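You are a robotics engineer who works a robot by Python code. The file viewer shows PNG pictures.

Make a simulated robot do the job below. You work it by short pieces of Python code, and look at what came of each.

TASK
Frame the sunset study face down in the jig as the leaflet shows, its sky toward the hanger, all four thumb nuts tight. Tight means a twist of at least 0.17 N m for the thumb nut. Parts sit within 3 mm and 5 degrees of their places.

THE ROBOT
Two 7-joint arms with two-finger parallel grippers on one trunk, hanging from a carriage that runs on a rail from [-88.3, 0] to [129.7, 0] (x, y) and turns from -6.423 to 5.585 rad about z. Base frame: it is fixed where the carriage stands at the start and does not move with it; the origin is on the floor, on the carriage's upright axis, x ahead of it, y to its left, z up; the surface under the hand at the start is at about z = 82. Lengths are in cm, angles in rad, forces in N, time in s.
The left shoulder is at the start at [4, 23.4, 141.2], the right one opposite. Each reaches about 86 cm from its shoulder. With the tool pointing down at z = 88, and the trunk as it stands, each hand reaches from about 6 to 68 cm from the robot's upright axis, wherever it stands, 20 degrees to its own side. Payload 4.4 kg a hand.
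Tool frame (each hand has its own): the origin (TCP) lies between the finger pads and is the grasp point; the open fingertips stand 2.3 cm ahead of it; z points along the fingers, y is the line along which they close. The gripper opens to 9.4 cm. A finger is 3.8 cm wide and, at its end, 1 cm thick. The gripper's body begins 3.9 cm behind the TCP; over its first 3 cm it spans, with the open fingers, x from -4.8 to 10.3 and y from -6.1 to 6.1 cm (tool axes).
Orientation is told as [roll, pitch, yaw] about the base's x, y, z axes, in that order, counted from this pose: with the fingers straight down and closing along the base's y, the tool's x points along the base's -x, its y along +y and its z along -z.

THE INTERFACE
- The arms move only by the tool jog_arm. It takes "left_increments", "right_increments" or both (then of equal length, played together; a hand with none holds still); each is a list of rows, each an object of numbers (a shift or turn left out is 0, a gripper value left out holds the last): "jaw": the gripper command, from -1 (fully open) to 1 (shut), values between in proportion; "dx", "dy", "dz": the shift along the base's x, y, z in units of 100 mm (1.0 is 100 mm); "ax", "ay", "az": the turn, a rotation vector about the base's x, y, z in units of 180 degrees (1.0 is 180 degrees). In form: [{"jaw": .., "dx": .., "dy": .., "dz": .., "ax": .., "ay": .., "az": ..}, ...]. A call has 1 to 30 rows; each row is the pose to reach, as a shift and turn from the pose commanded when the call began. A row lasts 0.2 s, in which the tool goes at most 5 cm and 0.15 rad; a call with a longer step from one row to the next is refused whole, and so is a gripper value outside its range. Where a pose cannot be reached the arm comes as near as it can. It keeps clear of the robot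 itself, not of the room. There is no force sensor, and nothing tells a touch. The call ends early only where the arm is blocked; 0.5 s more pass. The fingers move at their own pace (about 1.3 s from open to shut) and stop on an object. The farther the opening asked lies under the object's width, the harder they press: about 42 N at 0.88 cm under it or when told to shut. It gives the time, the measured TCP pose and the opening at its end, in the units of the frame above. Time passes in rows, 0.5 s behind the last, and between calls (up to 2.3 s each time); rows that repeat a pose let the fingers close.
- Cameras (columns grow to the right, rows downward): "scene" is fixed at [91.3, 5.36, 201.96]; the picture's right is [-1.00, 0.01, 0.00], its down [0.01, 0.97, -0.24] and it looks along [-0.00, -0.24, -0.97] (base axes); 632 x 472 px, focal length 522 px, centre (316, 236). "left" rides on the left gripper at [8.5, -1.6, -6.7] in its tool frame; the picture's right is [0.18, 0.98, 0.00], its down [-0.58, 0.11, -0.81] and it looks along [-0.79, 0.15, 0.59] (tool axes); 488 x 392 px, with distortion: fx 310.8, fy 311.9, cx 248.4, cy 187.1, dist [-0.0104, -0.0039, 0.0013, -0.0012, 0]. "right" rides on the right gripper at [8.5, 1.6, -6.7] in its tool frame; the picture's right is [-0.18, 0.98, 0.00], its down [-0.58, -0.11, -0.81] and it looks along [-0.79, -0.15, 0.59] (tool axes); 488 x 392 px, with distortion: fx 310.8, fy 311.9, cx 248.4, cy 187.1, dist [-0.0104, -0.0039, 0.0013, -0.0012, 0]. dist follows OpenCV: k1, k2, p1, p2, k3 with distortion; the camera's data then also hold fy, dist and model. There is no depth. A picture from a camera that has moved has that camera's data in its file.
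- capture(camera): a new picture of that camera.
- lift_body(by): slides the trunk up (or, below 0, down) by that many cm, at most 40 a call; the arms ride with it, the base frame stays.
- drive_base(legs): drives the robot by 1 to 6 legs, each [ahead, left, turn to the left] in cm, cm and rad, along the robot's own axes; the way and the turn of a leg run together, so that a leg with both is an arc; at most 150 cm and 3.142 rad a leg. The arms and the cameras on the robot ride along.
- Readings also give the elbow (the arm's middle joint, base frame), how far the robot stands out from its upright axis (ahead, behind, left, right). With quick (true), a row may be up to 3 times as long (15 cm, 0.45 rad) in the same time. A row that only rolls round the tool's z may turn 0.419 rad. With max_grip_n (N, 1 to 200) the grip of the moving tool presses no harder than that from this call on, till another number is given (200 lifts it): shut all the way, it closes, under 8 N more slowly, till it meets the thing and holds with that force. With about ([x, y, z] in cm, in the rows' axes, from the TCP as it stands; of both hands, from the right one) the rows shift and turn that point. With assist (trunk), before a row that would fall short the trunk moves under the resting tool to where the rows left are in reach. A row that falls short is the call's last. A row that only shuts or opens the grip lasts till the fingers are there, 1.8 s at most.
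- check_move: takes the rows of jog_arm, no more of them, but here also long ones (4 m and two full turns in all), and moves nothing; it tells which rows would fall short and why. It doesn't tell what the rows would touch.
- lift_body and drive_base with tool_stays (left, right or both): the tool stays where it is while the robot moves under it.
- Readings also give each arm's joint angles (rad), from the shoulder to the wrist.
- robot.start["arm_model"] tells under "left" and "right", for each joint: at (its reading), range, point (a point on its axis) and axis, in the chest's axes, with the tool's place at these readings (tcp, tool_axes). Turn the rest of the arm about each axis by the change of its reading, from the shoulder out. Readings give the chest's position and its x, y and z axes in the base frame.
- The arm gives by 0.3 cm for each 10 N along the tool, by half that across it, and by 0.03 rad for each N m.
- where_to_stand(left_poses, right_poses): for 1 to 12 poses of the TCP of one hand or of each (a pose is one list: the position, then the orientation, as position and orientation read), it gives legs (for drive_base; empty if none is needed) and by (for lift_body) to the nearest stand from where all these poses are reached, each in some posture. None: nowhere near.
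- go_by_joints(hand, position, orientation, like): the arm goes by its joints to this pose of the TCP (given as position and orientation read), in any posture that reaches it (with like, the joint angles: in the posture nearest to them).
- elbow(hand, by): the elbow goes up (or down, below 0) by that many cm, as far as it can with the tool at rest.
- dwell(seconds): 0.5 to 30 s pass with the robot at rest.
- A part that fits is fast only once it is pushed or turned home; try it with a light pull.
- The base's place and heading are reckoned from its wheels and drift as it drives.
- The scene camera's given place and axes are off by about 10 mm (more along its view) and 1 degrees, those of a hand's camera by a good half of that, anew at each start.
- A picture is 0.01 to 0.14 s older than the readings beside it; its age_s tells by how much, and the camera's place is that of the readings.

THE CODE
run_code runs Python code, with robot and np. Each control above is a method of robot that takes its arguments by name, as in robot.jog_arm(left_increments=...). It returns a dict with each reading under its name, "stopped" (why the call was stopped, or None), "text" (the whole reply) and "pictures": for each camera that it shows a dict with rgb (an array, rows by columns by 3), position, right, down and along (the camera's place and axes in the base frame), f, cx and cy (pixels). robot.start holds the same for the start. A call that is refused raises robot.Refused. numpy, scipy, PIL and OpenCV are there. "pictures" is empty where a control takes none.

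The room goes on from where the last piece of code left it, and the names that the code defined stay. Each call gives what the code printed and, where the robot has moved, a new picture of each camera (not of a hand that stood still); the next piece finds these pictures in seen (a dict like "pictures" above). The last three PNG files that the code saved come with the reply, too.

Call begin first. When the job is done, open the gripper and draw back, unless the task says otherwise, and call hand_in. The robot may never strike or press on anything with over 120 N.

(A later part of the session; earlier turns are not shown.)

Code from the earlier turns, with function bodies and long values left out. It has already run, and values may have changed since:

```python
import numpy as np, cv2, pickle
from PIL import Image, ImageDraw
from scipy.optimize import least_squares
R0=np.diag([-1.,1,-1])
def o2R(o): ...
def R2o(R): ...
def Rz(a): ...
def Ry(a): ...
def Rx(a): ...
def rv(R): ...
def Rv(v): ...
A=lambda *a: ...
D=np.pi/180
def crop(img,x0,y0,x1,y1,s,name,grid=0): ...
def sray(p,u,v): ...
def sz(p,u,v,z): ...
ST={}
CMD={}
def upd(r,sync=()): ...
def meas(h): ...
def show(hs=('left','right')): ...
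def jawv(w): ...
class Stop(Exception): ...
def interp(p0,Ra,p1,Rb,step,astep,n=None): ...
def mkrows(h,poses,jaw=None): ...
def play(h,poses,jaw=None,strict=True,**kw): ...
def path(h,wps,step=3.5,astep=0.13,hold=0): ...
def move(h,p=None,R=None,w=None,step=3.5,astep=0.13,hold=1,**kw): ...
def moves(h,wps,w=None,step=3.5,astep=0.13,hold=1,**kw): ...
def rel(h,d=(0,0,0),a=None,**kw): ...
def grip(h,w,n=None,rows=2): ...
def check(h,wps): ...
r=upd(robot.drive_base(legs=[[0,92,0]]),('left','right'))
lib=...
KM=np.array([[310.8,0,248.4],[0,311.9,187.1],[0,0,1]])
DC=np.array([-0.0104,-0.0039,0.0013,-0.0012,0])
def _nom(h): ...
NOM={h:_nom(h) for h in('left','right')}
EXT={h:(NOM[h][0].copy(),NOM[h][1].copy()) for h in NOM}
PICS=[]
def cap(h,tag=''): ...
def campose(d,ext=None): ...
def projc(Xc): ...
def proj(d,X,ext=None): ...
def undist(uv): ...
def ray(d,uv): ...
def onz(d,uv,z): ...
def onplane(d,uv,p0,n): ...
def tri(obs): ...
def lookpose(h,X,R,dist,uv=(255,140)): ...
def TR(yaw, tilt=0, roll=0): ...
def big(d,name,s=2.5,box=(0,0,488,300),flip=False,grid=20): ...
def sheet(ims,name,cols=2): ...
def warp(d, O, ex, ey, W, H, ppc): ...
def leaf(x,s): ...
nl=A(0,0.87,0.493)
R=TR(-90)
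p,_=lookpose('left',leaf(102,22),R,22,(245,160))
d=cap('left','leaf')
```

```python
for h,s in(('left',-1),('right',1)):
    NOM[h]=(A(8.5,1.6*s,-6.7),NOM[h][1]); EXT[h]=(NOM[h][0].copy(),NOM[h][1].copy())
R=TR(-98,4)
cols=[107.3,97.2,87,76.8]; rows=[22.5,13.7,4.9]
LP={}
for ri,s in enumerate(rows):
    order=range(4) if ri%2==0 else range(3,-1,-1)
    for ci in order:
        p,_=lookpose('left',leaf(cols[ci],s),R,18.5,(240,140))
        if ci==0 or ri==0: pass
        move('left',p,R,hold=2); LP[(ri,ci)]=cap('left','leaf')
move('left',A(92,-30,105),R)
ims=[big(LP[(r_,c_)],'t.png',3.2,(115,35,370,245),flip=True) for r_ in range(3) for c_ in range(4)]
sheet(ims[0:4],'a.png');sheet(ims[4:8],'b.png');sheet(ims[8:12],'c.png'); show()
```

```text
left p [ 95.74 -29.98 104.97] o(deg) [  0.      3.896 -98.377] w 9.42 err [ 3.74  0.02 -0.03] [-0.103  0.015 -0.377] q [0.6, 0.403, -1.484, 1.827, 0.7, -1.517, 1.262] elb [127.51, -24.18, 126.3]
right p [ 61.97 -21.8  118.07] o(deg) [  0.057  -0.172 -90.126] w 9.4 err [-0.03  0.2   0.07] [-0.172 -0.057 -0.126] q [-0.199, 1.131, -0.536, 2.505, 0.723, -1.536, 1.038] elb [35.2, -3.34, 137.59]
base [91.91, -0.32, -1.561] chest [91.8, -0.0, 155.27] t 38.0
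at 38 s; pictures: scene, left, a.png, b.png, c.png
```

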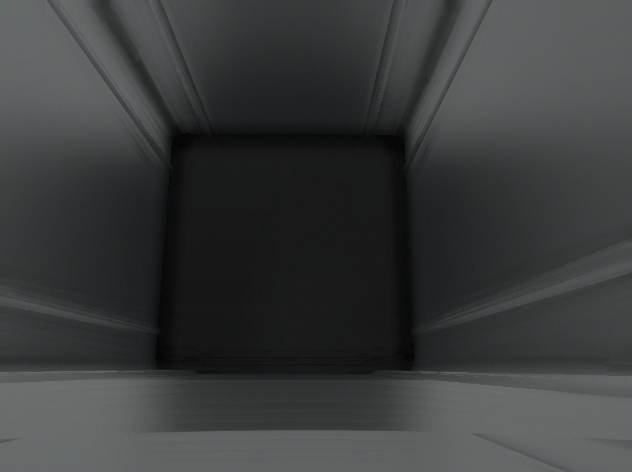

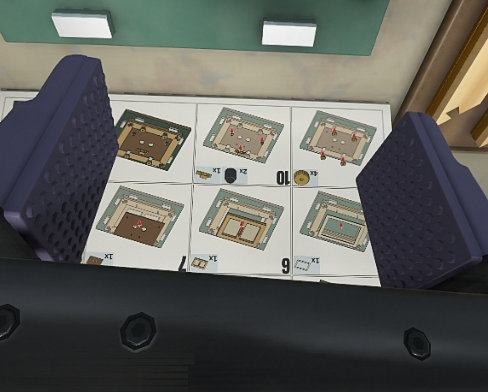

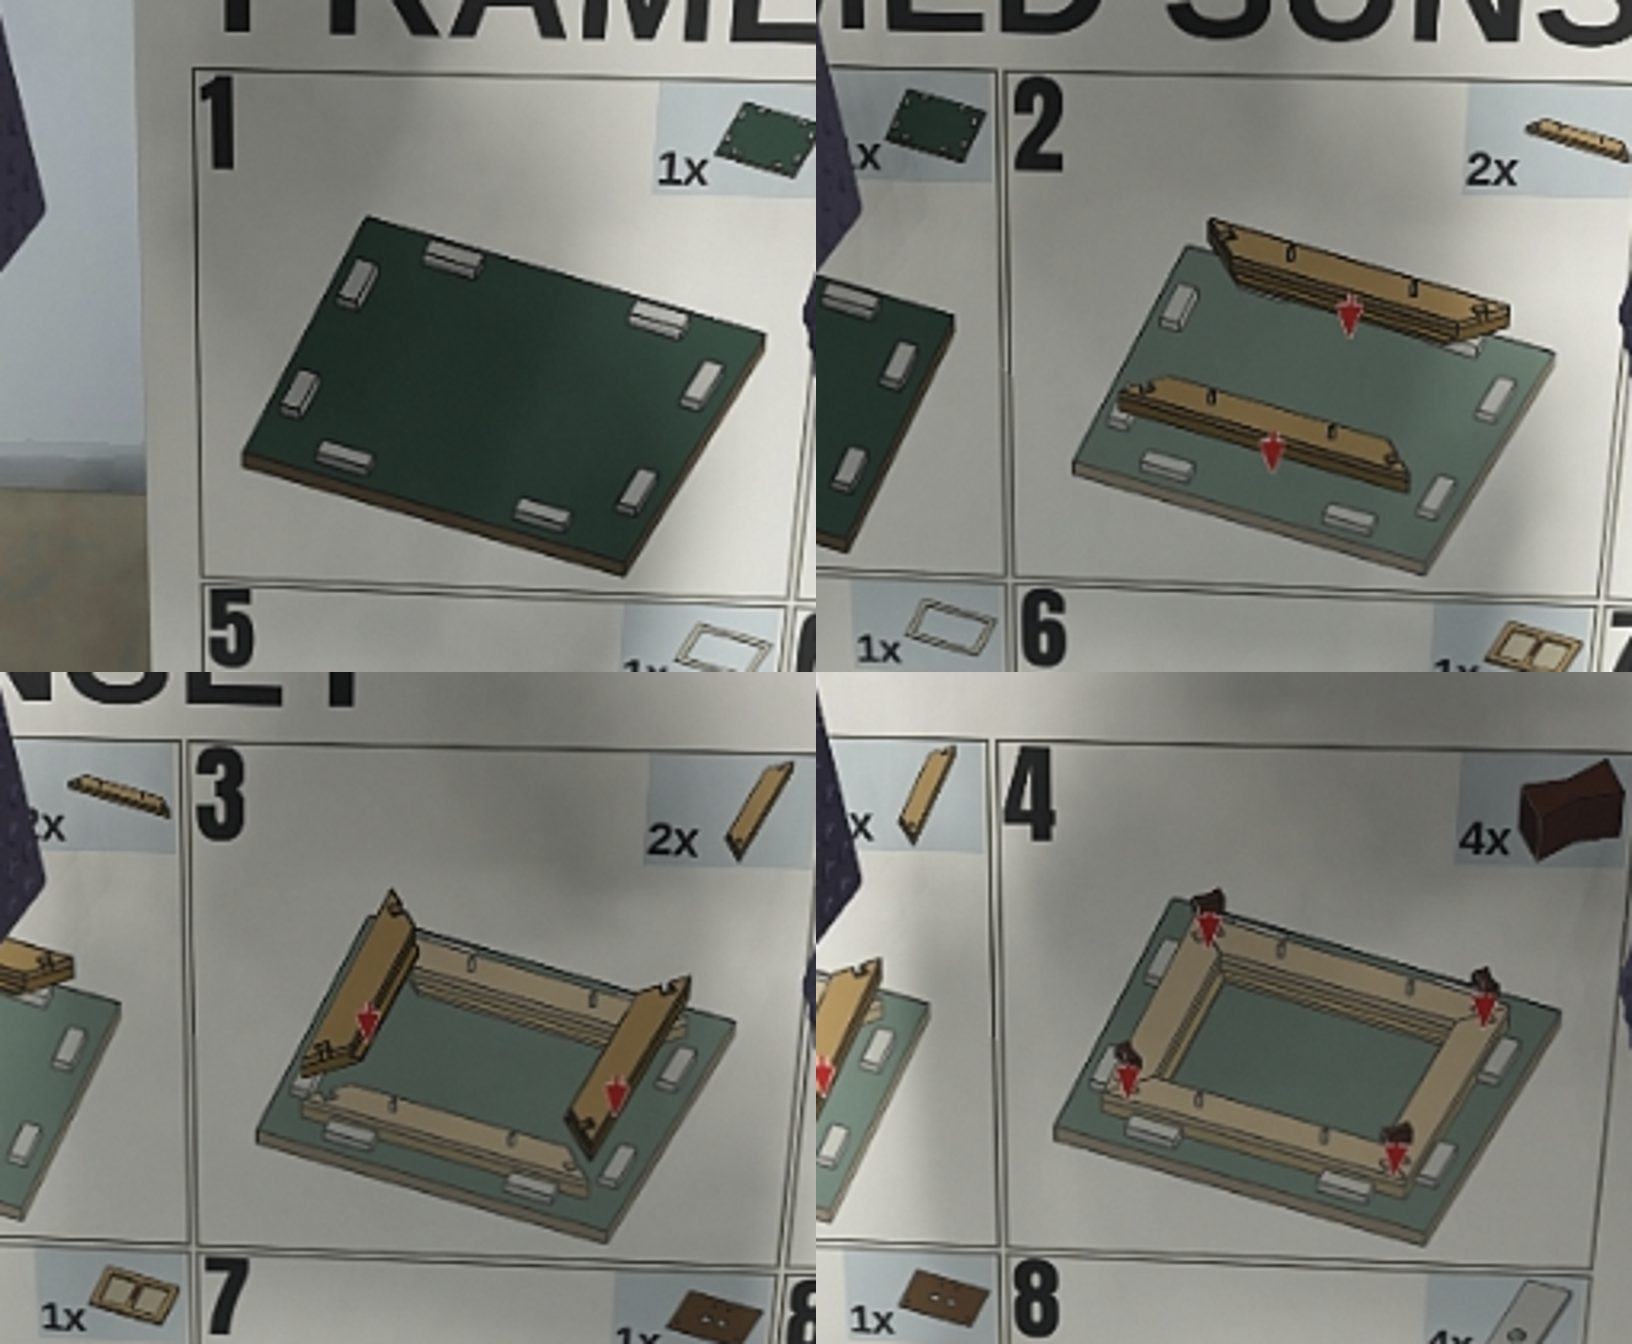

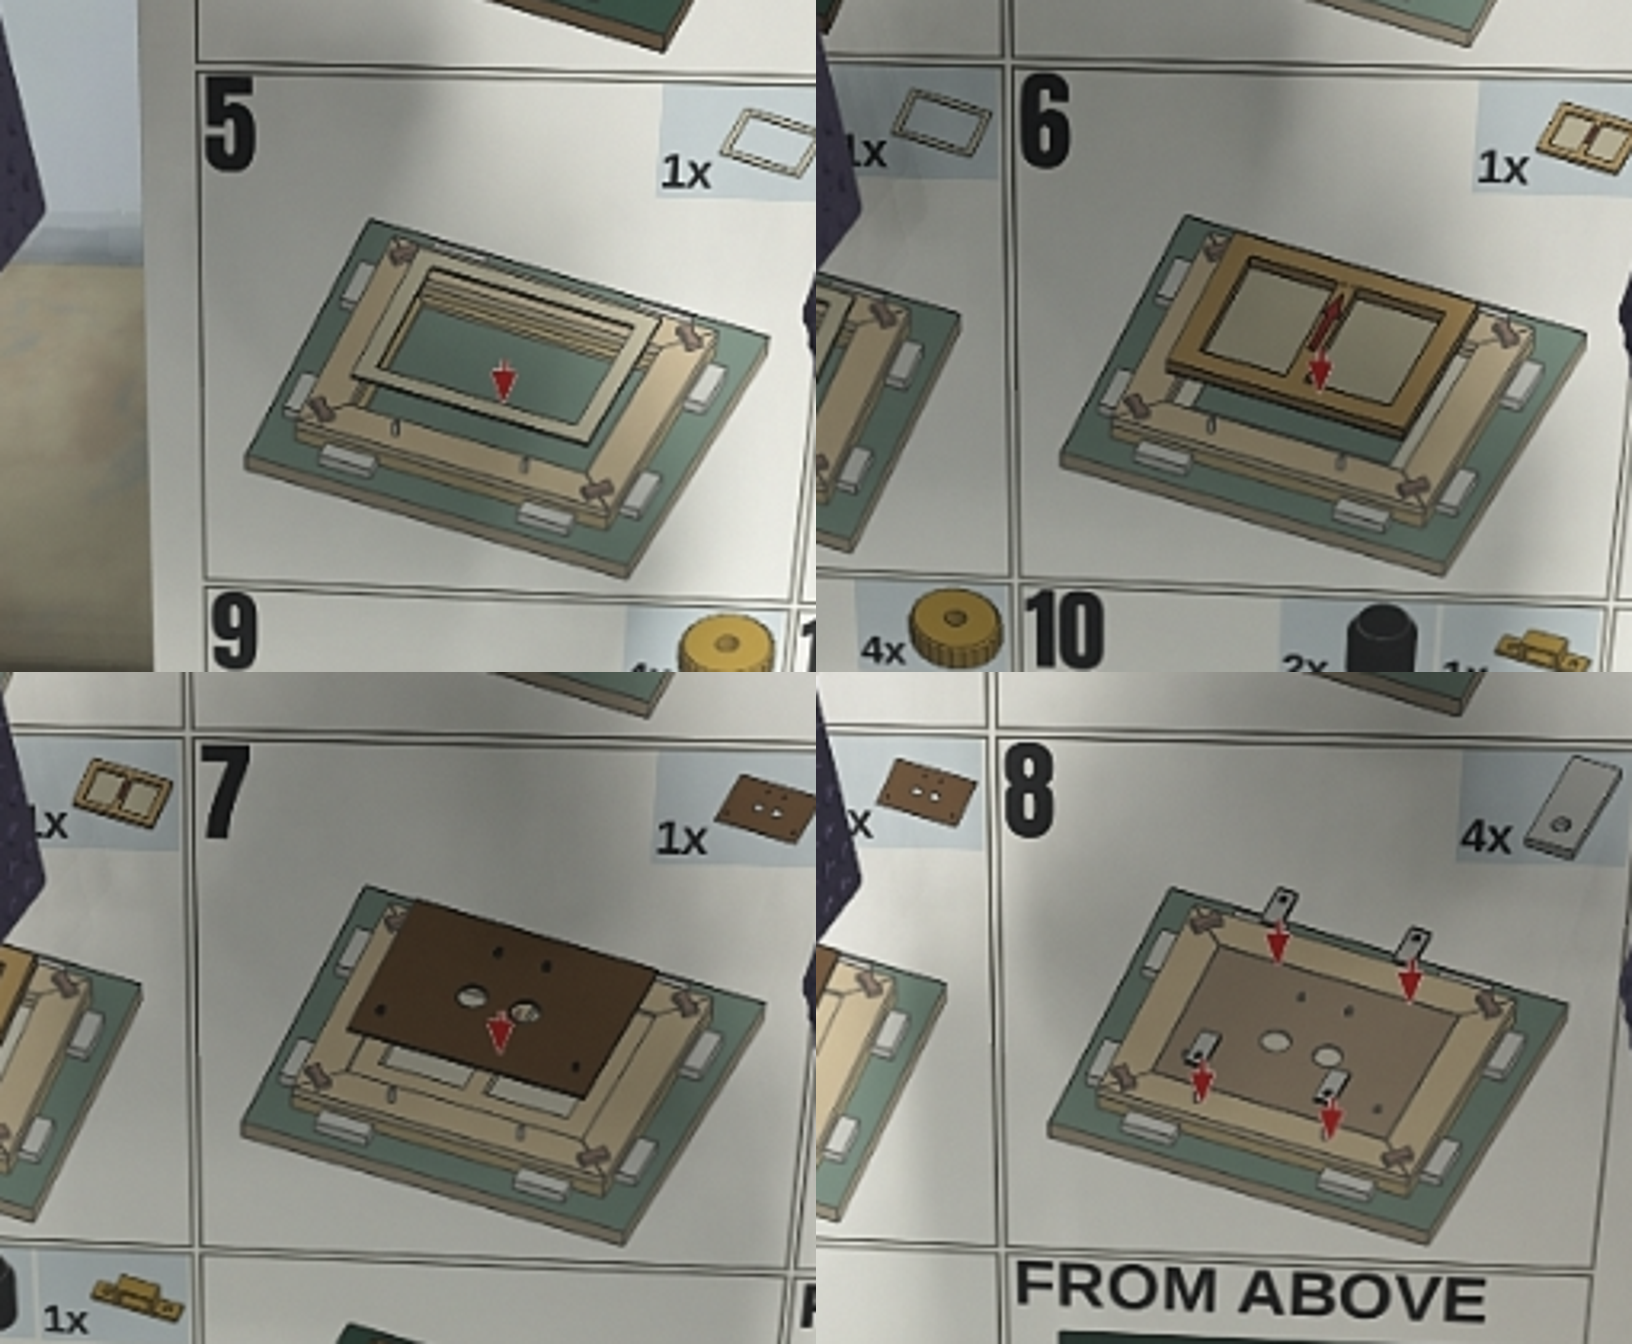

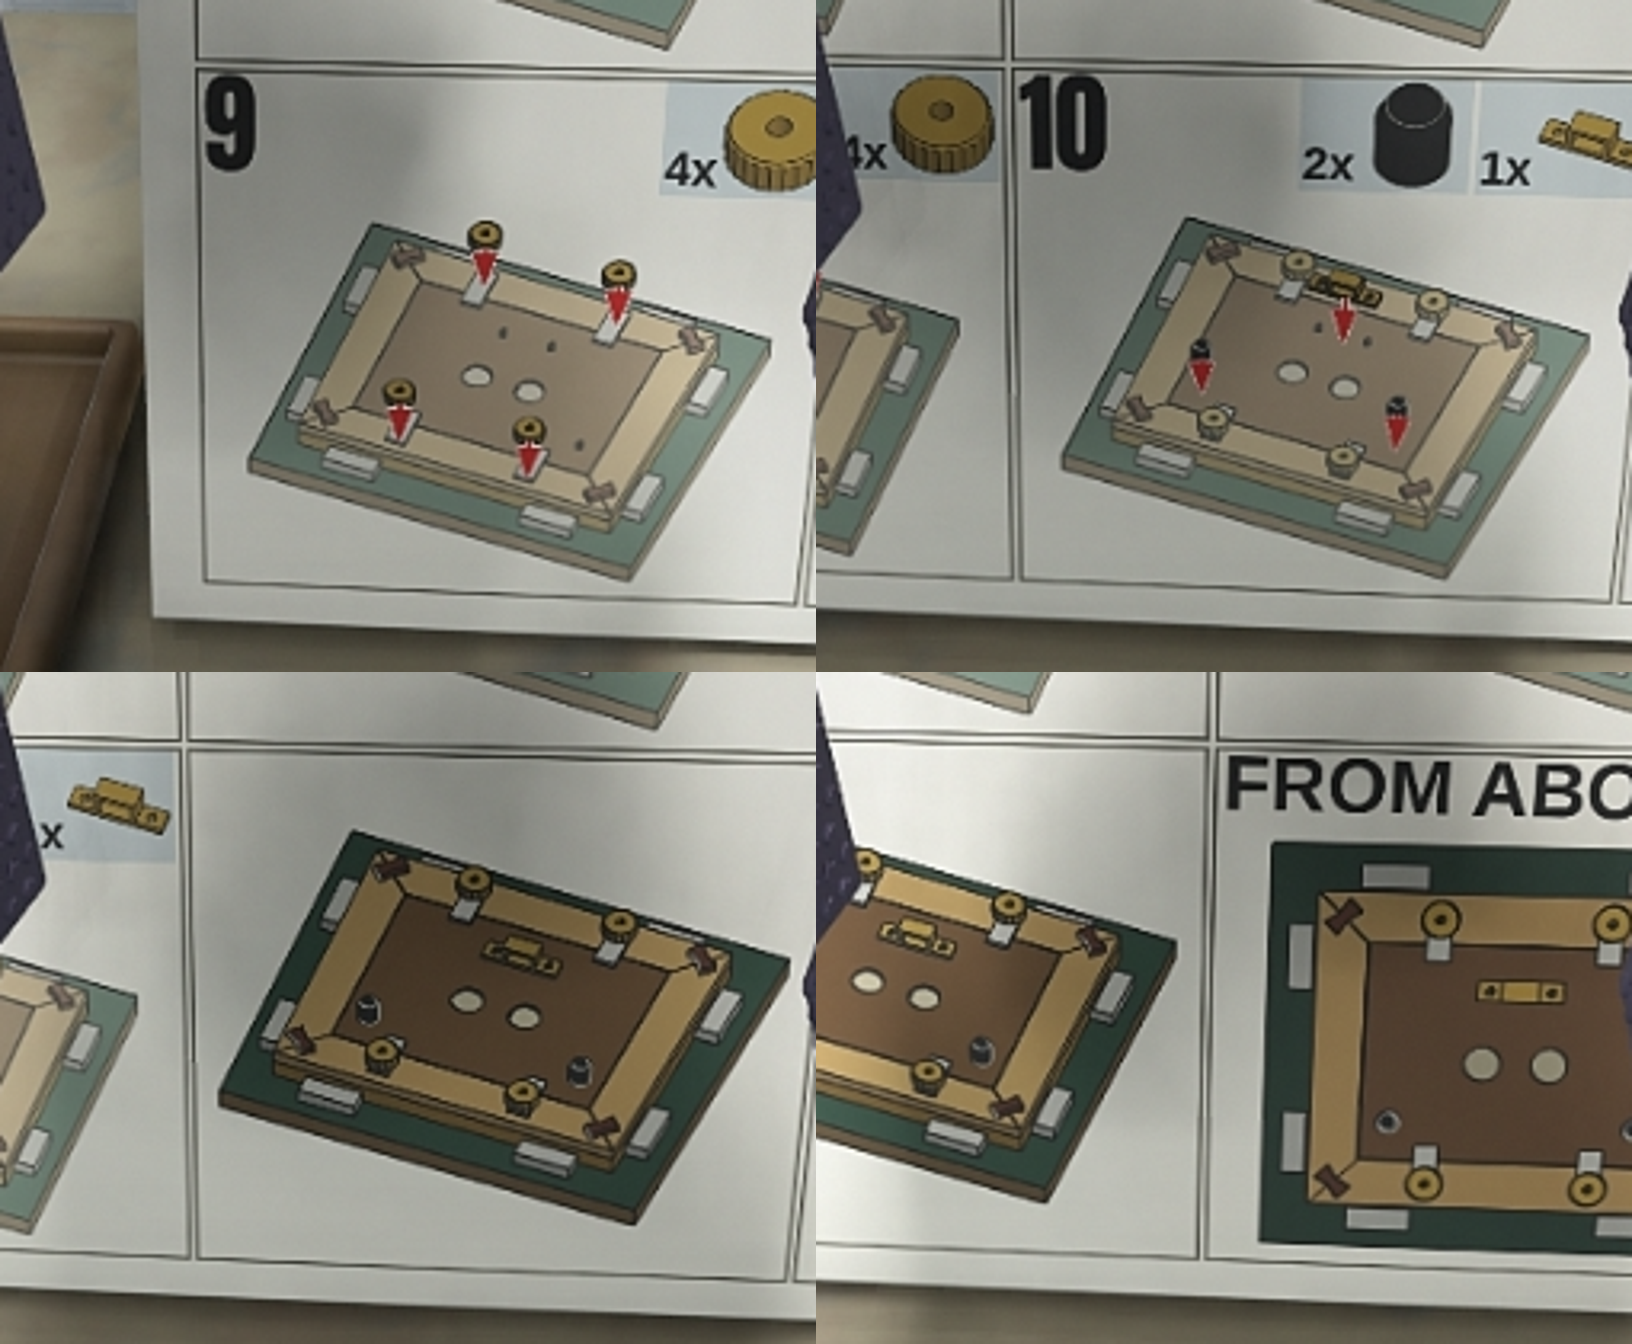

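```python
for k in [(1,3),(2,2),(2,3)]:
    d=LP[k]; print(k,d['t'],d['cmd'][0],d['q'])
CMD['left']=meas('left')
d=LP[(2,3)]
check('left',[(d['cmd'][0],d['cmd'][1])])
lib=r'''
def play(h,poses,jaw=None,strict=True,tol=0.7,**kw):
    r=None
    while poses:
        n=0; Ra=CMD[h][1]
        while n<min(30,len(poses)) and np.linalg.norm(rv(poses[n][1]@Ra.T))<2.9: n+=1
        ch,poses=poses[:n],poses[n:]
        r=upd(robot.jog_arm(**{h+'_increments':mkrows(h,ch,jaw)},**kw))
        p,R=meas(h); e=np.linalg.norm(p-ch[-1][0]); ea=np.linalg.norm(rv(R@ch[-1][1].T))
        extra=[l for l in r['text'].split('\n') if l.split(':')[0] not in r]
        if extra: print('NOTE',extra)
        if r['stopped'] or e>tol or ea>0.06:
            print('STOPPED/short',r['stopped'],'err',p-ch[-1][0],ea); CMD[h]=meas(h)
            if strict: raise Stop(str(r['stopped']))
            return r
        CMD[h]=(ch[-1][0].copy(),ch[-1][1].copy())
    return r
'''
open('lib3.py','w').write(lib); exec(lib)
r=robot.jog_arm(left_increments=[{'dz':0.0}]); print(r['text']); upd(r,('left',))
```

```text
(1, 3) [ 77.14 -45.63 100.53] [ 77.075 -45.739 100.573] [ 0.778 -0.353 -1.374  0.522  0.824 -1.215  0.794]
(2, 2) [ 87.38 -41.31  92.98] [ 87.275 -41.401  92.917] [ 0.635 -0.049 -1.429  0.852  0.763 -1.161  0.864]
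(2, 3) [ 80.7  -41.31  93.  ] [ 77.075 -41.401  92.917] [ 0.651 -0.304 -1.403  0.487  0.766 -1.079  0.782]
left hand would fall short: row 2 (row 2: the arm would meet the robot's body; short by 2.6 cm and 0.0 rad; the last pose is in reach with the trunk moved by -10.0 cm; with assist the robot looks for a place from which the rows are in reach)
clock: 38.3
left_position: [95.72, -30.0, 104.97]
left_orientation: [0.0, 0.068, -1.717]
left_grip_width: 9.42
left_joint angles: [0.6, 0.403, -1.484, 1.827, 0.7, -1.517, 1.262]
left_elbow: [127.51, -24.18, 126.3]
right_position: [61.97, -21.81, 118.07]
right_orientation: [-0.001, -0.003, -1.573]
right_grip_width: 9.4
right_joint angles: [-0.199, 1.131, -0.536, 2.505, 0.723, -1.536, 1.038]
right_elbow: [35.2, -3.34, 137.59]
left joints allow a turn about the tool's z of: [4.887, -2.793]
trunk travel left (down, up): [-69.0, 8.0]
robot x, y, heading: [91.91, -0.32, -1.561]
stands out: [35.8, 9.4, 41.4, 64.5]
chest position: [91.8, -0.0, 155.27]
chest axes: [[0.0061, -1.0, 0.0], [1.0, 0.0061, 0.0], [0.0, 0.0, 1.0]]
at 38 s; pictures: scene
```

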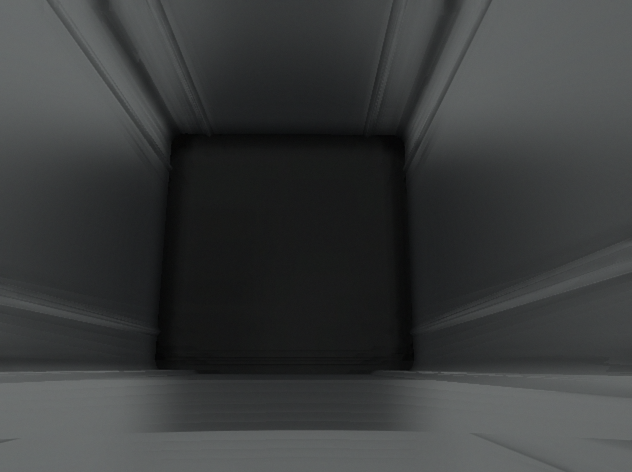

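```python
lib=r'''
def can(h,wps,verbose=True):
    poses=path(h,wps,12,0.5)
    if len(poses)>30: poses=path(h,wps,40,1.0)
    # keep rotation vectors continuous past half a turn
    rows=mkrows(h,poses)
    r=robot.check_move(**{h+'_increments':rows}); ok='every row is in reach' in r['text']
    if not ok and verbose: print(h,r['text'][:400])
    return ok
def go(h,p,R=None,**kw):
    R=CMD[h][1] if R is None else R
    if not can(h,[(p,R)]): return None
    return move(h,p,R,**kw)
def lift(by):
    r=upd(robot.lift_body(by=by),('left','right')); return r
'''
open('lib4.py','w').write(lib); exec(lib)
move('right',A(58,-24,124),TR(-90)); move('left',A(100,-28,115),TR(-90))
lift(-10)
J=A(92.3,-22.5,83.5)
CL=[]
for yaw,tilt,roll,dist,off in [(-90,0,0,30,(0,0,0)),(-90,25,0,30,(0,0,0)),(-90,35,0,38,(0,0,0)),(-130,25,0,30,(0,0,0)),(-180,20,0,30,(0,0,0)),(-180,0,0,28,(0,0,0)),(-135,0,0,28,(0,0,0))]:
    p,R=lookpose('left',J+A(off),TR(yaw,tilt,roll),dist,(245,120)); print(yaw,tilt,p,end=' ')
    if go('left',p,R,hold=2) is not None: CL.append(cap('left','cal')); print(ST['left_joint angles'])
sheet([Image.fromarray(d['rgb'][:300]) for d in CL],'a.png',3); show()
```

```text
STOPPED/short None err [ 3.43  1.69 -5.14] 0.00261800898183905
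Traceback (most recent call last):
  File "code9", line 19, in <module>
    move('right',A(58,-24,124),TR(-90)); move('left',A(100,-28,115),TR(-90))
    ~~~~^^^^^^^^^^^^^^^^^^^^^^^^^^^^^^^
Stop: None
at 39 s; pictures: scene, right
```

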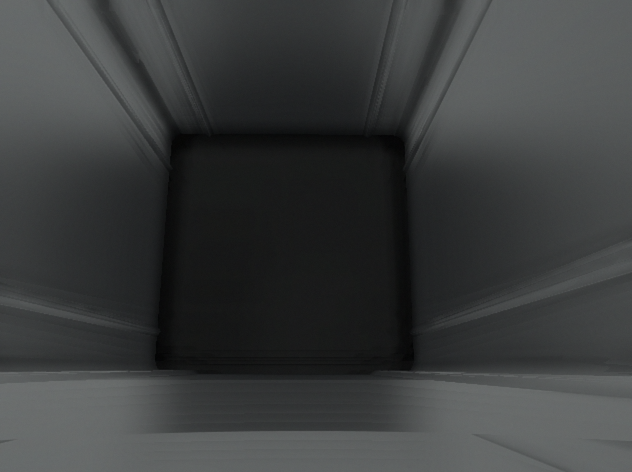

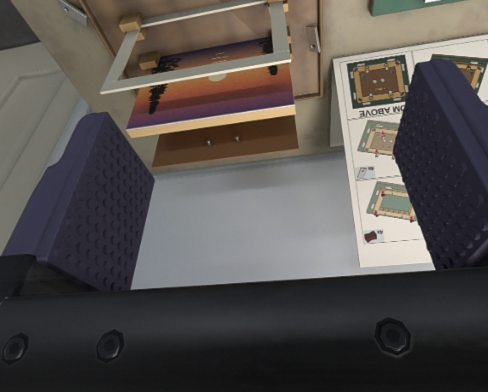

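```python
print(ST['text'])
lib=r'''
AM=robot.start['arm_model']
def fk_chest(h,q):
    m=AM[h]; R=np.eye(3); t=np.zeros(3); pts=[]; axs=[]
    for i in range(7):
        a=A(m['axis'][i]); a/=np.linalg.norm(a); p=A(m['point'][i])
        pts.append(R@p+t); axs.append(R@a)
        Ri=Rv(a*(q[i]-m['at'][i])); ti=p-Ri@p
        t=R@ti+t; R=R@Ri
    TA=A(m['tool_axes']).T; u,s,vt=np.linalg.svd(TA); TA=u@vt
    return R@A(m['tcp'])+t,R@TA,np.array(pts),np.array(axs)
def fk(h,q,c=None,C=None):
    c=A(ST['chest position']) if c is None else c
    C=A(ST['chest axes']).T if C is None else C
    p,R,pts,axs=fk_chest(h,q); return c+C@p,C@R,c+pts@C.T,axs@C.T
def ik(h,p,R,q0=None,c=None,C=None,margin=0.05,reg=0.3):
    q0=A(ST[h+'_joint angles']) if q0 is None else A(q0); rg=A(AM[h]['range']); lo,hi=rg[:,0]+margin,rg[:,1]-margin
    def f(q):
        pp,RR,_,_=fk(h,q,c,C); return np.r_[pp-p,20*rv(RR@R.T),reg*0.1*(q-q0)]
    s=least_squares(f,np.clip(q0,lo+1e-4,hi-1e-4),bounds=(lo,hi),max_nfev=60); return s.x,float(np.linalg.norm(s.fun[:6]))
'''
open('lib5.py','w').write(lib); exec(lib)
for h in('left','right'):
    p,R,pts,_=fk(h,ST[h+'_joint angles']); print(p-meas(h)[0],rv(R@meas(h)[1].T)/D,pts[3])
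for d in PICS[:8]:
    p,R,pts,_=fk('left',d['q'],d['chest'],d['cax'].T); print(p-d['t'],rv(R@d['R'].T)/D,'cmd',d['t']-d['cmd'][0],rv(d['R']@d['cmd'][1].T)/D,d['chest'])
go('right',A(52,-36,122),TR(-90)); show()
```

```text
clock: 39.0
left_position: [95.75, -29.99, 104.96]
left_orientation: [0.0, 0.068, -1.717]
left_grip_width: 9.42
left_joint angles: [0.6, 0.403, -1.484, 1.827, 0.7, -1.517, 1.262]
left_elbow: [127.51, -24.18, 126.3]
right_position: [61.43, -22.31, 118.86]
right_orientation: [0.001, -0.001, -1.573]
right_grip_width: 9.4
right_joint angles: [-0.199, 1.166, -0.508, 2.51, 0.764, -1.522, 1.035]
right_elbow: [34.67, -3.85, 139.12]
right hand out of reach, approached as far as the arm can: row 1 (row 1: joint 4 at its end (1 is at the shoulder); short by 1.3 cm and 0.0 rad)
right joints allow a turn about the tool's z of: [2.618, -4.189]
trunk travel left (down, up): [-69.0, 8.0]
robot x, y, heading: [91.91, -0.32, -1.561]
stands out: [35.8, 9.4, 41.4, 65.1]
chest position: [91.82, -0.0, 155.27]
chest axes: [[0.0061, -1.0, -0.0001], [1.0, 0.0061, 0.0002], [-0.0002, -0.0001, 1.0]]
[ 0.022  0.041 -0.008] [ 0.071  0.118 -0.012] [127.236 -24.152 125.99 ]
[-0.12   0.046 -0.022] [0.073 0.066 0.05 ] [ 34.584  -3.835 138.888]
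[-0.086  0.039  0.05 ] [-0.135 -0.042 -0.012] cmd [ 0.135 -0.101  0.035] [-0.172 -0.057 -0.183] [ 91.75  -0.03 155.34]
[-0.027 -0.113  0.042] [0.167 0.091 0.001] cmd [ 0.015  0.118 -0.049] [-0.103  0.015 -0.491] [ 91.74  -0.04 155.34]
[-0.073  0.228  0.061] [ 0.051  0.146 -0.076] cmd [ 0.035  0.038 -0.059] [-0.103  0.015 -0.377] [ 91.87   0.18 155.26]
[0.054 0.138 0.029] [ 0.061  0.106 -0.073] cmd [0.025 0.218 0.031] [-0.103  0.015 -0.377] [ 91.87   0.19 155.26]
[0.153 0.119 0.03 ] [ 0.062 -0.059  0.042] cmd [ 0.165  0.058 -0.079] [-0.103  0.015 -0.377] [ 91.9    0.18 155.26]
[-0.032  0.003 -0.008] [ 0.024  0.046 -0.094] cmd [ 0.065  0.109 -0.043] [-0.087  0.128 -0.369] [ 91.83   0.   155.31]
[-0.023  0.028 -0.014] [ 0.066  0.121 -0.132] cmd [ 0.105  0.129 -0.033] [-0.103  0.015 -0.377] [ 91.83   0.01 155.32]
[-0.083  0.036 -0.095] [ 0.053  0.104 -0.026] cmd [0.275 0.009 0.037] [-0.103  0.015 -0.377] [ 91.81  -0.   155.23]
left p [ 95.73 -29.98 104.96] o(deg) [  0.      3.896 -98.377] w 9.42 err [ 0.01  0.02 -0.01] [0. 0. 0.] q [0.6, 0.403, -1.484, 1.827, 0.7, -1.517, 1.262] elb [127.51, -24.18, 126.3]
right p [ 51.82 -35.86 122.16] o(deg) [  0.115  -0.057 -90.126] w 9.4 err [-0.18  0.14  0.16] [-0.057 -0.115 -0.126] q [0.103, 1.197, -0.4, 2.129, 1.107, -1.536, 0.668] elb [33.95, -8.57, 141.06]
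base [91.91, -0.32, -1.563] chest [91.8, -0.0, 155.27] t 40.4
at 40 s; pictures: scene, right
```

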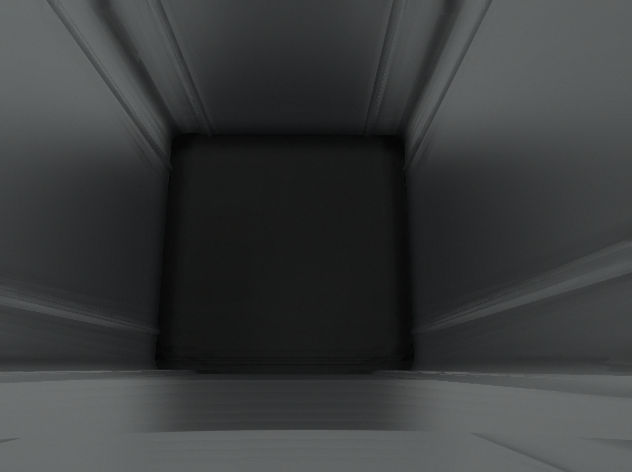

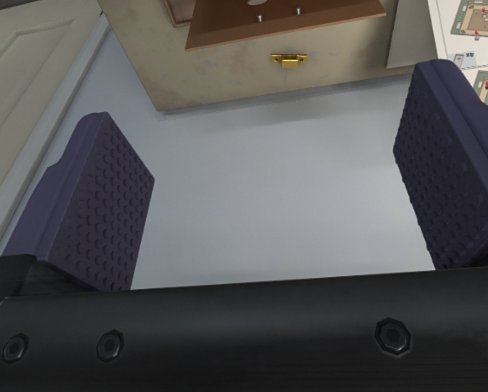

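```python
go('left',A(100,-28,113),TR(-90))
lift(-10)
J=A(92.3,-22.5,83.5)
CL=[]
for yaw,tilt,roll,dist,off in [(-90,0,0,30,(0,0,0)),(-90,25,0,30,(0,0,0)),(-90,35,0,36,(0,0,0)),(-130,25,0,30,(0,0,0)),(-180,20,0,30,(0,0,0)),(-180,0,0,28,(0,0,0)),(-135,0,0,28,(0,0,0))]:
    p,R=lookpose('left',J+A(off),TR(yaw,tilt,roll),dist,(245,120)); print(yaw,tilt,p,end=' ')
    if go('left',p,R,hold=2) is not None: CL.append(cap('left','cal')); print(ST['left_joint angles'])
sheet([Image.fromarray(d['rgb'][:300]) for d in CL],'a.png',3); show()
```

```text
-90 0 [ 90.616 -11.386  99.261] [0.361, 0.276, -1.684, 2.142, 0.337, -1.81, 1.768]
-90 25 [ 90.616 -19.088 102.481] [0.527, 0.284, -1.429, 1.993, 1.018, -1.763, 1.611]
-90 35 [ 89.959 -21.799 108.715] [0.723, 0.267, -1.426, 1.981, 1.393, -1.735, 1.679]
-130 25 [ 93.203 -18.803 102.481] [0.822, 0.222, -1.778, 1.988, 1.157, -1.744, 1.182]
-180 20 [ 97.353 -20.816 102.112] [1.018, 0.208, -2.046, 2.108, 0.97, -1.719, 0.522]
-180 0 [102.107 -21.035  97.764] [0.99, 0.496, -2.133, 2.187, 0.627, -1.304, 0.408]
-135 0 [ 98.198 -14.529  97.764] [0.665, 0.452, -1.93, 2.211, 0.478, -1.564, 1.14]
left p [ 98.22 -14.52  97.79] o(deg) [   0.057    0.286 -134.989] w 9.42 err [0.022 0.009 0.026] [ 0.162 -0.243  0.011] q [0.665, 0.452, -1.93, 2.211, 0.478, -1.564, 1.14] elb [128.96, -24.45, 116.68]
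right p [ 52.03 -35.94 112.  ] o(deg) [  0.057  -0.172 -90.126] w 9.4 err [ 0.07  0.01 -0.09] [-0.    -0.115  0.   ] q [0.103, 1.199, -0.401, 2.131, 1.103, -1.536, 0.672] elb [34.28, -8.81, 131.01]
base [91.91, -0.32, -1.561] chest [91.77, 0.06, 145.23] t 54.0
at 54 s; pictures: scene, right, left, a.png
```

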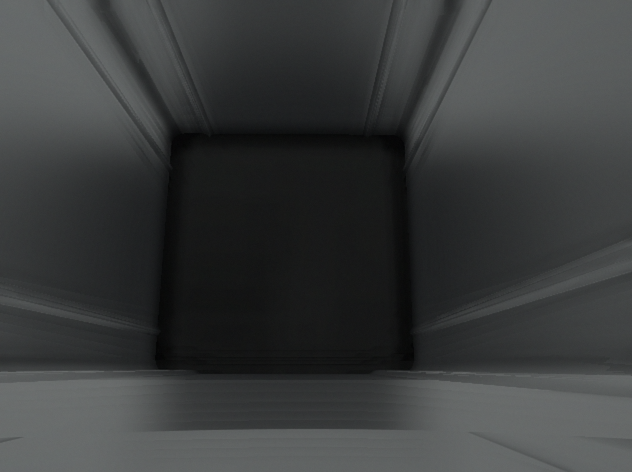

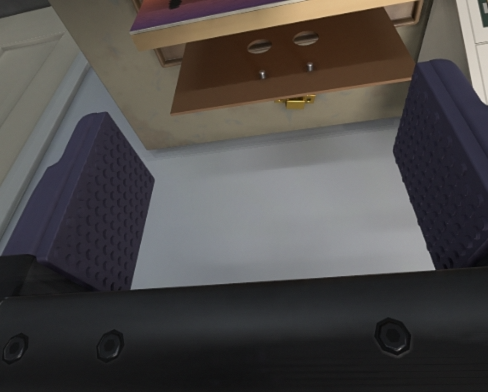

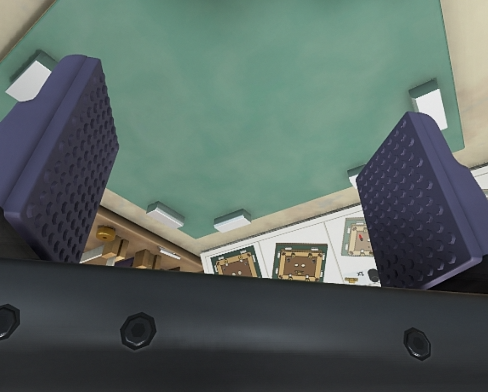

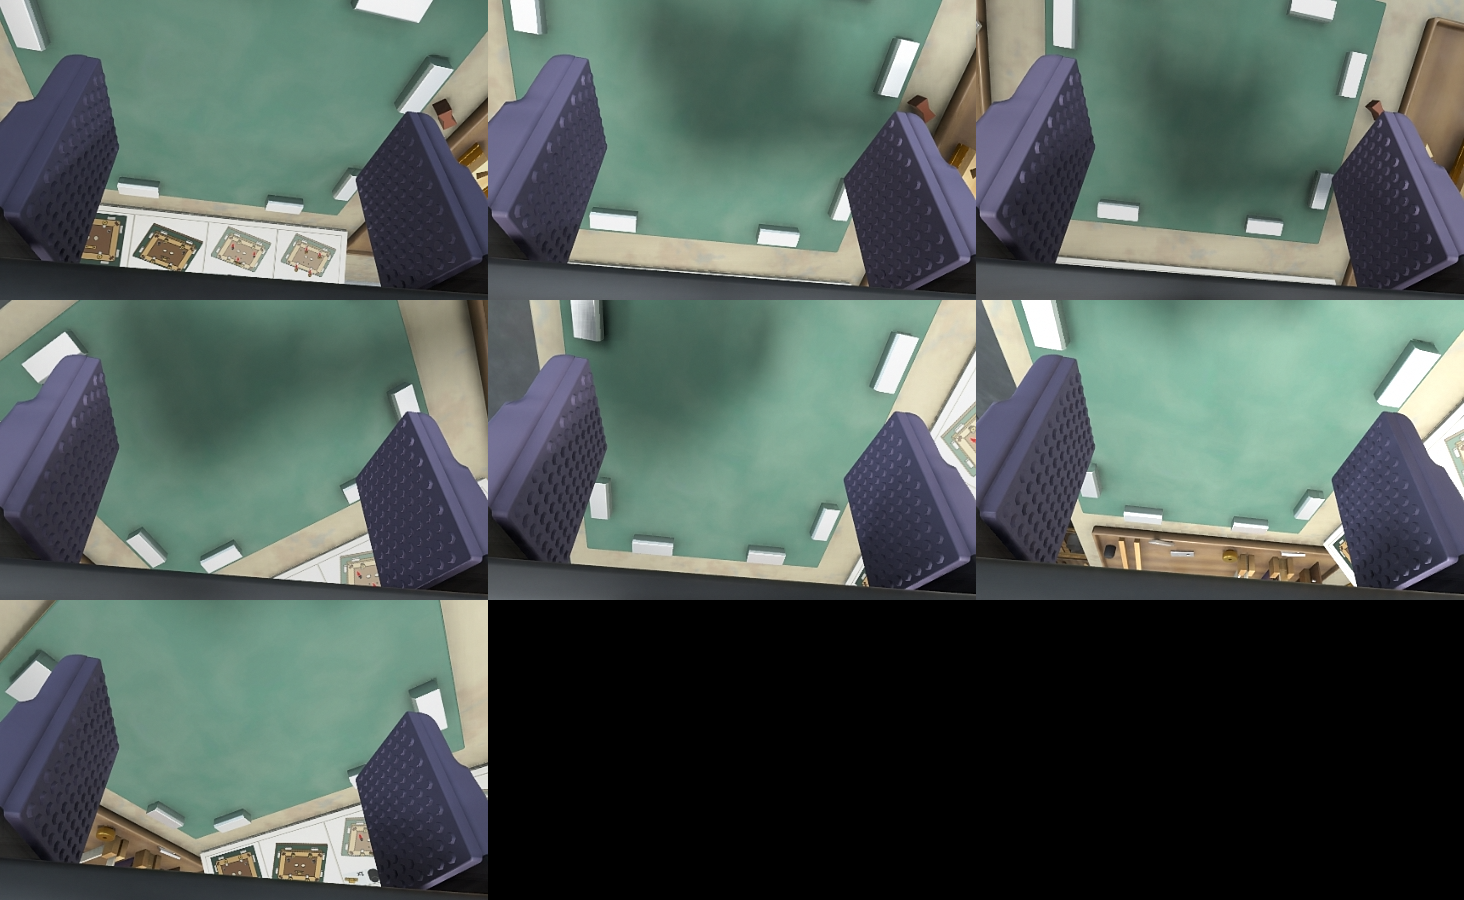

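```python
lib=r'''
def gpts(p,R,w=9.4):
    L=[(x,y,2.3) for x in(-1.9,1.9) for y in(-w/2-1,w/2+1)]+[(x,y,z) for x in(-4.8,10.3) for y in(-6.1,6.1) for z in(-3.9,-7)]+[(12,0,-7),(12,0,-11)]+[(x,y,-16) for x in(-5,5) for y in(-5,5)]
    return p+np.array(L)@R.T
def clear(p,R):
    G=gpts(p,R); m=[]
    for g in G:
        c=min(g[1]+63,g[2]-84)
        if 68<g[0]<116 and g[2]<112: c=min(c,nl@(g-leaf(0,0)))
        if 38<g[0]<70 and -53<g[1]<-26: c=min(c,g[2]-100.5)
        m.append(c)
    return min(m)
'''
open('lib6.py','w').write(lib); exec(lib)
def calviews(h,specs):
    out=[]
    for yaw,tilt,roll,dist,x,s in specs:
        p,R=lookpose(h,leaf(x,s),TR(yaw,tilt,roll),dist,(245,140))
        c=min(clear(a,b) for a,b in path(h,[(p,R)]))
        print(yaw,tilt,roll,p,round(c,1),end=' ')
        if c<3: print('skip'); continue
        if go(h,p,R,hold=2) is not None: out.append(cap(h,'cal')); print(ST[h+'_joint angles'])
    return out
go('left',A(98,-25,105),TR(-90))
CL2=calviews('left',[(-90,0,0,30,95,14),(-90,25,0,28,95,12),(-90,-20,0,28,95,18),(-125,-10,0,26,95,16),(-150,0,-25,26,95,14),(-125,20,-20,26,98,12),(-90,0,-30,26,98,14),(-60,10,0,26,100,14),(-40,5,25,26,100,14),(-65,-10,30,26,100,16),(-90,10,30,25,98,14),(-120,15,25,25,98,12),(-95,5,0,36,95,14)])
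sheet([Image.fromarray(d['rgb'][:300]) for d in CL2],'a.png',4); show()
```

```text
-90 0 0 [ 93.071 -37.453 108.662] 15.2 [0.853, 0.34, -1.379, 1.929, 0.913, -1.723, 1.463]
-90 25 0 [ 93.306 -44.422 108.956] 7.3 [0.972, 0.243, -1.316, 1.457, 1.388, -1.766, 1.164]
-90 -20 0 [ 93.306 -37.018 106.161] 8.8 [0.88, 0.365, -1.597, 2.023, 0.52, -1.635, 1.63]
-125 -10 0 [100.421 -40.604 105.724] 8.4 [1.038, 0.581, -1.658, 1.981, 0.869, -1.299, 0.874]
-150 0 -25 [105.165 -48.196 105.362] -0.0 skip
-125 20 -20 [103.101 -46.193 106.505] 2.1 skip
-90 0 -30 [102.566 -40.246 105.005] 8.5 [0.846, 0.764, -1.442, 1.932, 1.19, -0.93, 1.084]
-60 10 0 [ 94.995 -44.149 107.337] 6.2 [1.014, 0.382, -1.464, 1.674, 1.223, -1.48, 1.782]
-40 5 25 [ 89.279 -49.063 104.933] -1.2 skip
-65 -10 30 [ 88.866 -43.793 103.468] 4.1 [1.101, -0.058, -1.768, 1.236, 1.148, -1.827, 1.88]
-90 10 30 [ 91.363 -42.611 104.416] 4.5 [1.168, 0.016, -1.829, 1.347, 1.302, -1.785, 1.388]
-120 15 25 [ 96.055 -40.599 103.799] 8.2 [1.22, 0.141, -1.951, 1.614, 1.185, -1.689, 1.026]
-95 5 0 [ 93.678 -34.785 114.277] 10.5 [1.211, 0.37, -1.646, 2.059, 1.264, -1.546, 1.613]
left p [ 93.61 -34.77 114.27] o(deg) [ -0.057   4.87  -94.939] w 9.42 err [-0.068  0.015 -0.007] [-0.124  0.068  0.066] q [1.211, 0.37, -1.646, 2.059, 1.264, -1.546, 1.613] elb [126.17, -37.29, 132.29]
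right p [ 52.   -35.93 112.  ] o(deg) [ -0.057  -0.172 -90.126] w 9.4 err [ 0.04  0.02 -0.09] [0. 0. 0.] q [0.101, 1.199, -0.401, 2.131, 1.105, -1.536, 0.672] elb [33.88, -8.6, 131.01]
base [91.91, -0.32, -1.563] chest [91.83, 0.06, 145.29] t 72.2
at 72 s; pictures: scene, left, a.png
```

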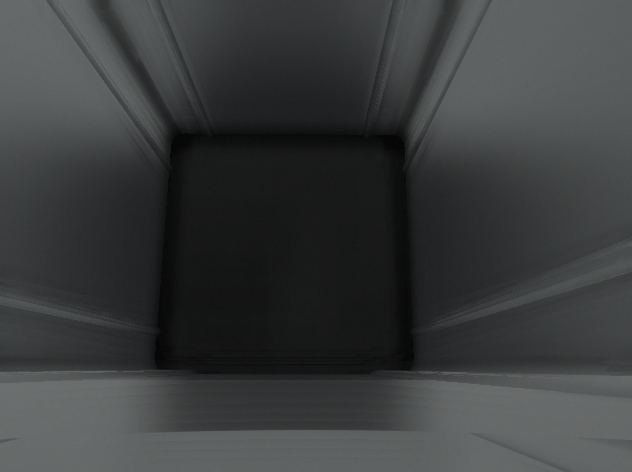

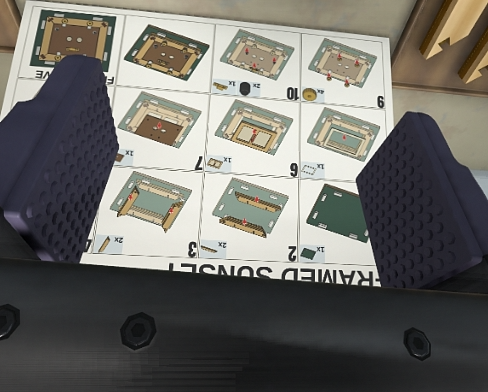

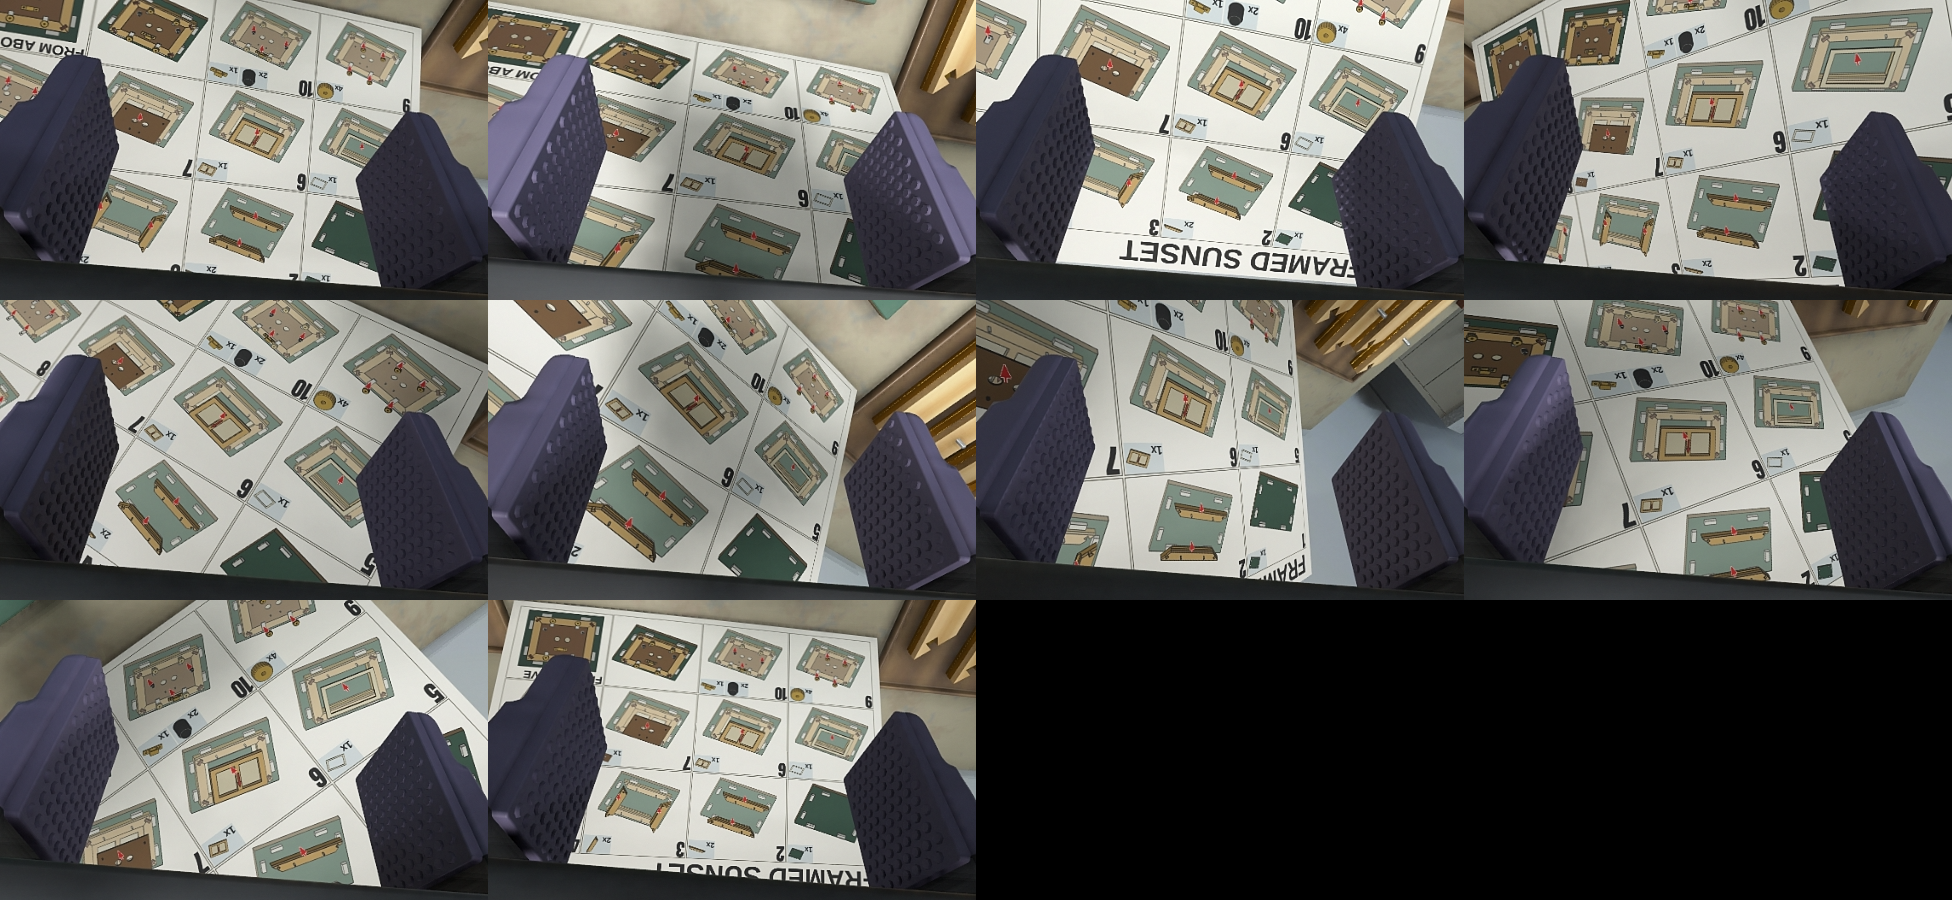

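```python
go('left',A(130,-32,108),TR(-90))
go('right',A(86,-32,111),TR(-90))
CR2=calviews('right',[(-90,0,0,30,89,14),(-90,25,0,28,89,12),(-90,-20,0,28,89,18),(-55,-10,0,26,89,16),(-50,10,15,30,88,12),(-90,0,30,26,86,14),(-120,10,0,26,84,14),(-115,-10,-30,27,84,16),(-90,10,-30,26,86,14),(-60,15,-25,26,86,12),(-85,5,0,36,89,14),(-82,4,0,19,77,5),(-82,4,0,22,82,8),(-82,4,0,22,82,20)])
go('right',A(85,-25,105),TR(-90))
CR=[]
for yaw,tilt,roll,dist,off in [(-90,0,0,30,(0,0,0)),(-90,25,0,30,(0,0,0)),(-90,35,0,36,(0,0,0)),(-50,25,0,30,(0,0,0)),(0,20,0,30,(0,0,0)),(0,0,0,28,(0,0,0)),(-45,0,0,28,(0,0,0))]:
    p,R=lookpose('right',J+A(off),TR(yaw,tilt,roll),dist,(245,120)); 
    if min(clear(a,b) for a,b in path('right',[(p,R)]))<3: print('skip',yaw,tilt); continue
    if go('right',p,R,hold=2) is not None: CR.append(cap('right','cal'))
sheet([Image.fromarray(d['rgb'][:300]) for d in CR2+CR],'a.png',4); show()
```

```text
-90 0 0 [ 91.637 -37.584 108.662] 15.1 [0.853, 0.326, -1.375, 1.916, 0.916, -1.723, 1.468]
-90 25 0 [ 91.355 -44.534 108.904] 7.2 [0.962, 0.23, -1.302, 1.44, 1.381, -1.768, 1.166]
-90 -20 0 [ 91.355 -37.133 106.203] 8.7 [0.878, 0.353, -1.588, 2.009, 0.531, -1.639, 1.628]
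-55 -10 0 [ 84.147 -40.343 105.743] 8.6 [1.037, 0.572, -1.655, 1.983, 0.876, -1.312, 0.888]
-50 10 15 [ 80.92  -42.347 109.027] 7.3 [1.133, 0.592, -1.581, 1.778, 1.482, -1.422, 0.496]
-90 0 30 [ 81.966 -40.36  105.312] 7.5 [0.862, 0.763, -1.457, 1.943, 1.182, -0.923, 1.112]
-120 10 0 [ 89.481 -44.553 107.317] 5.9 [1.031, 0.374, -1.477, 1.658, 1.237, -1.466, 1.787]
-115 -10 -30 [ 96.305 -43.664 103.597] 4.3 [1.105, -0.084, -1.772, 1.208, 1.164, -1.819, 1.883]
-90 10 -30 [ 93.624 -42.078 104.759] 4.8 [1.169, 0.0, -1.827, 1.344, 1.321, -1.791, 1.403]
-60 15 -25 [ 88.539 -39.703 104.269] 8.9 [1.227, 0.14, -1.946, 1.642, 1.206, -1.702, 1.056]
-85 5 0 [ 91.183 -34.867 114.263] 11.3 [1.211, 0.353, -1.642, 2.039, 1.276, -1.546, 1.614]
-82 4 0 [ 77.488 -41.15   93.375] 3.8 [0.984, 0.552, -1.81, 1.611, 1.065, -1.124, 1.098]
-82 4 0 [ 82.639 -40.66   98.244] 4.8 [1.045, 0.483, -1.787, 1.714, 1.087, -1.241, 1.223]
-82 4 0 [ 82.639 -46.576 108.684] 6.7 [1.22, 0.504, -1.688, 1.733, 1.285, -1.377, 1.138]
left p [130.05 -31.96 107.91] o(deg) [  0.      0.115 -90.241] w 9.42 err [ 0.05  0.04 -0.09] [ 0.115 -0.    -0.241] q [1.143, 1.361, -1.808, 2.183, 1.082, -1.107, 0.942] elb [151.44, -13.04, 140.16]
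right p [ 87.06 -14.14  97.77] o(deg) [ -0.057   0.286 -44.92 ] w 9.4 err [0.111 0.013 0.007] [0.162 0.243 0.08 ] q [0.737, 0.379, -2.014, 2.196, 0.517, -1.541, 1.244] elb [57.47, -27.25, 117.7]
base [91.91, -0.32, -1.561] chest [91.89, 0.12, 145.13] t 112.5
at 112 s; pictures: scene, right, left, a.png
```

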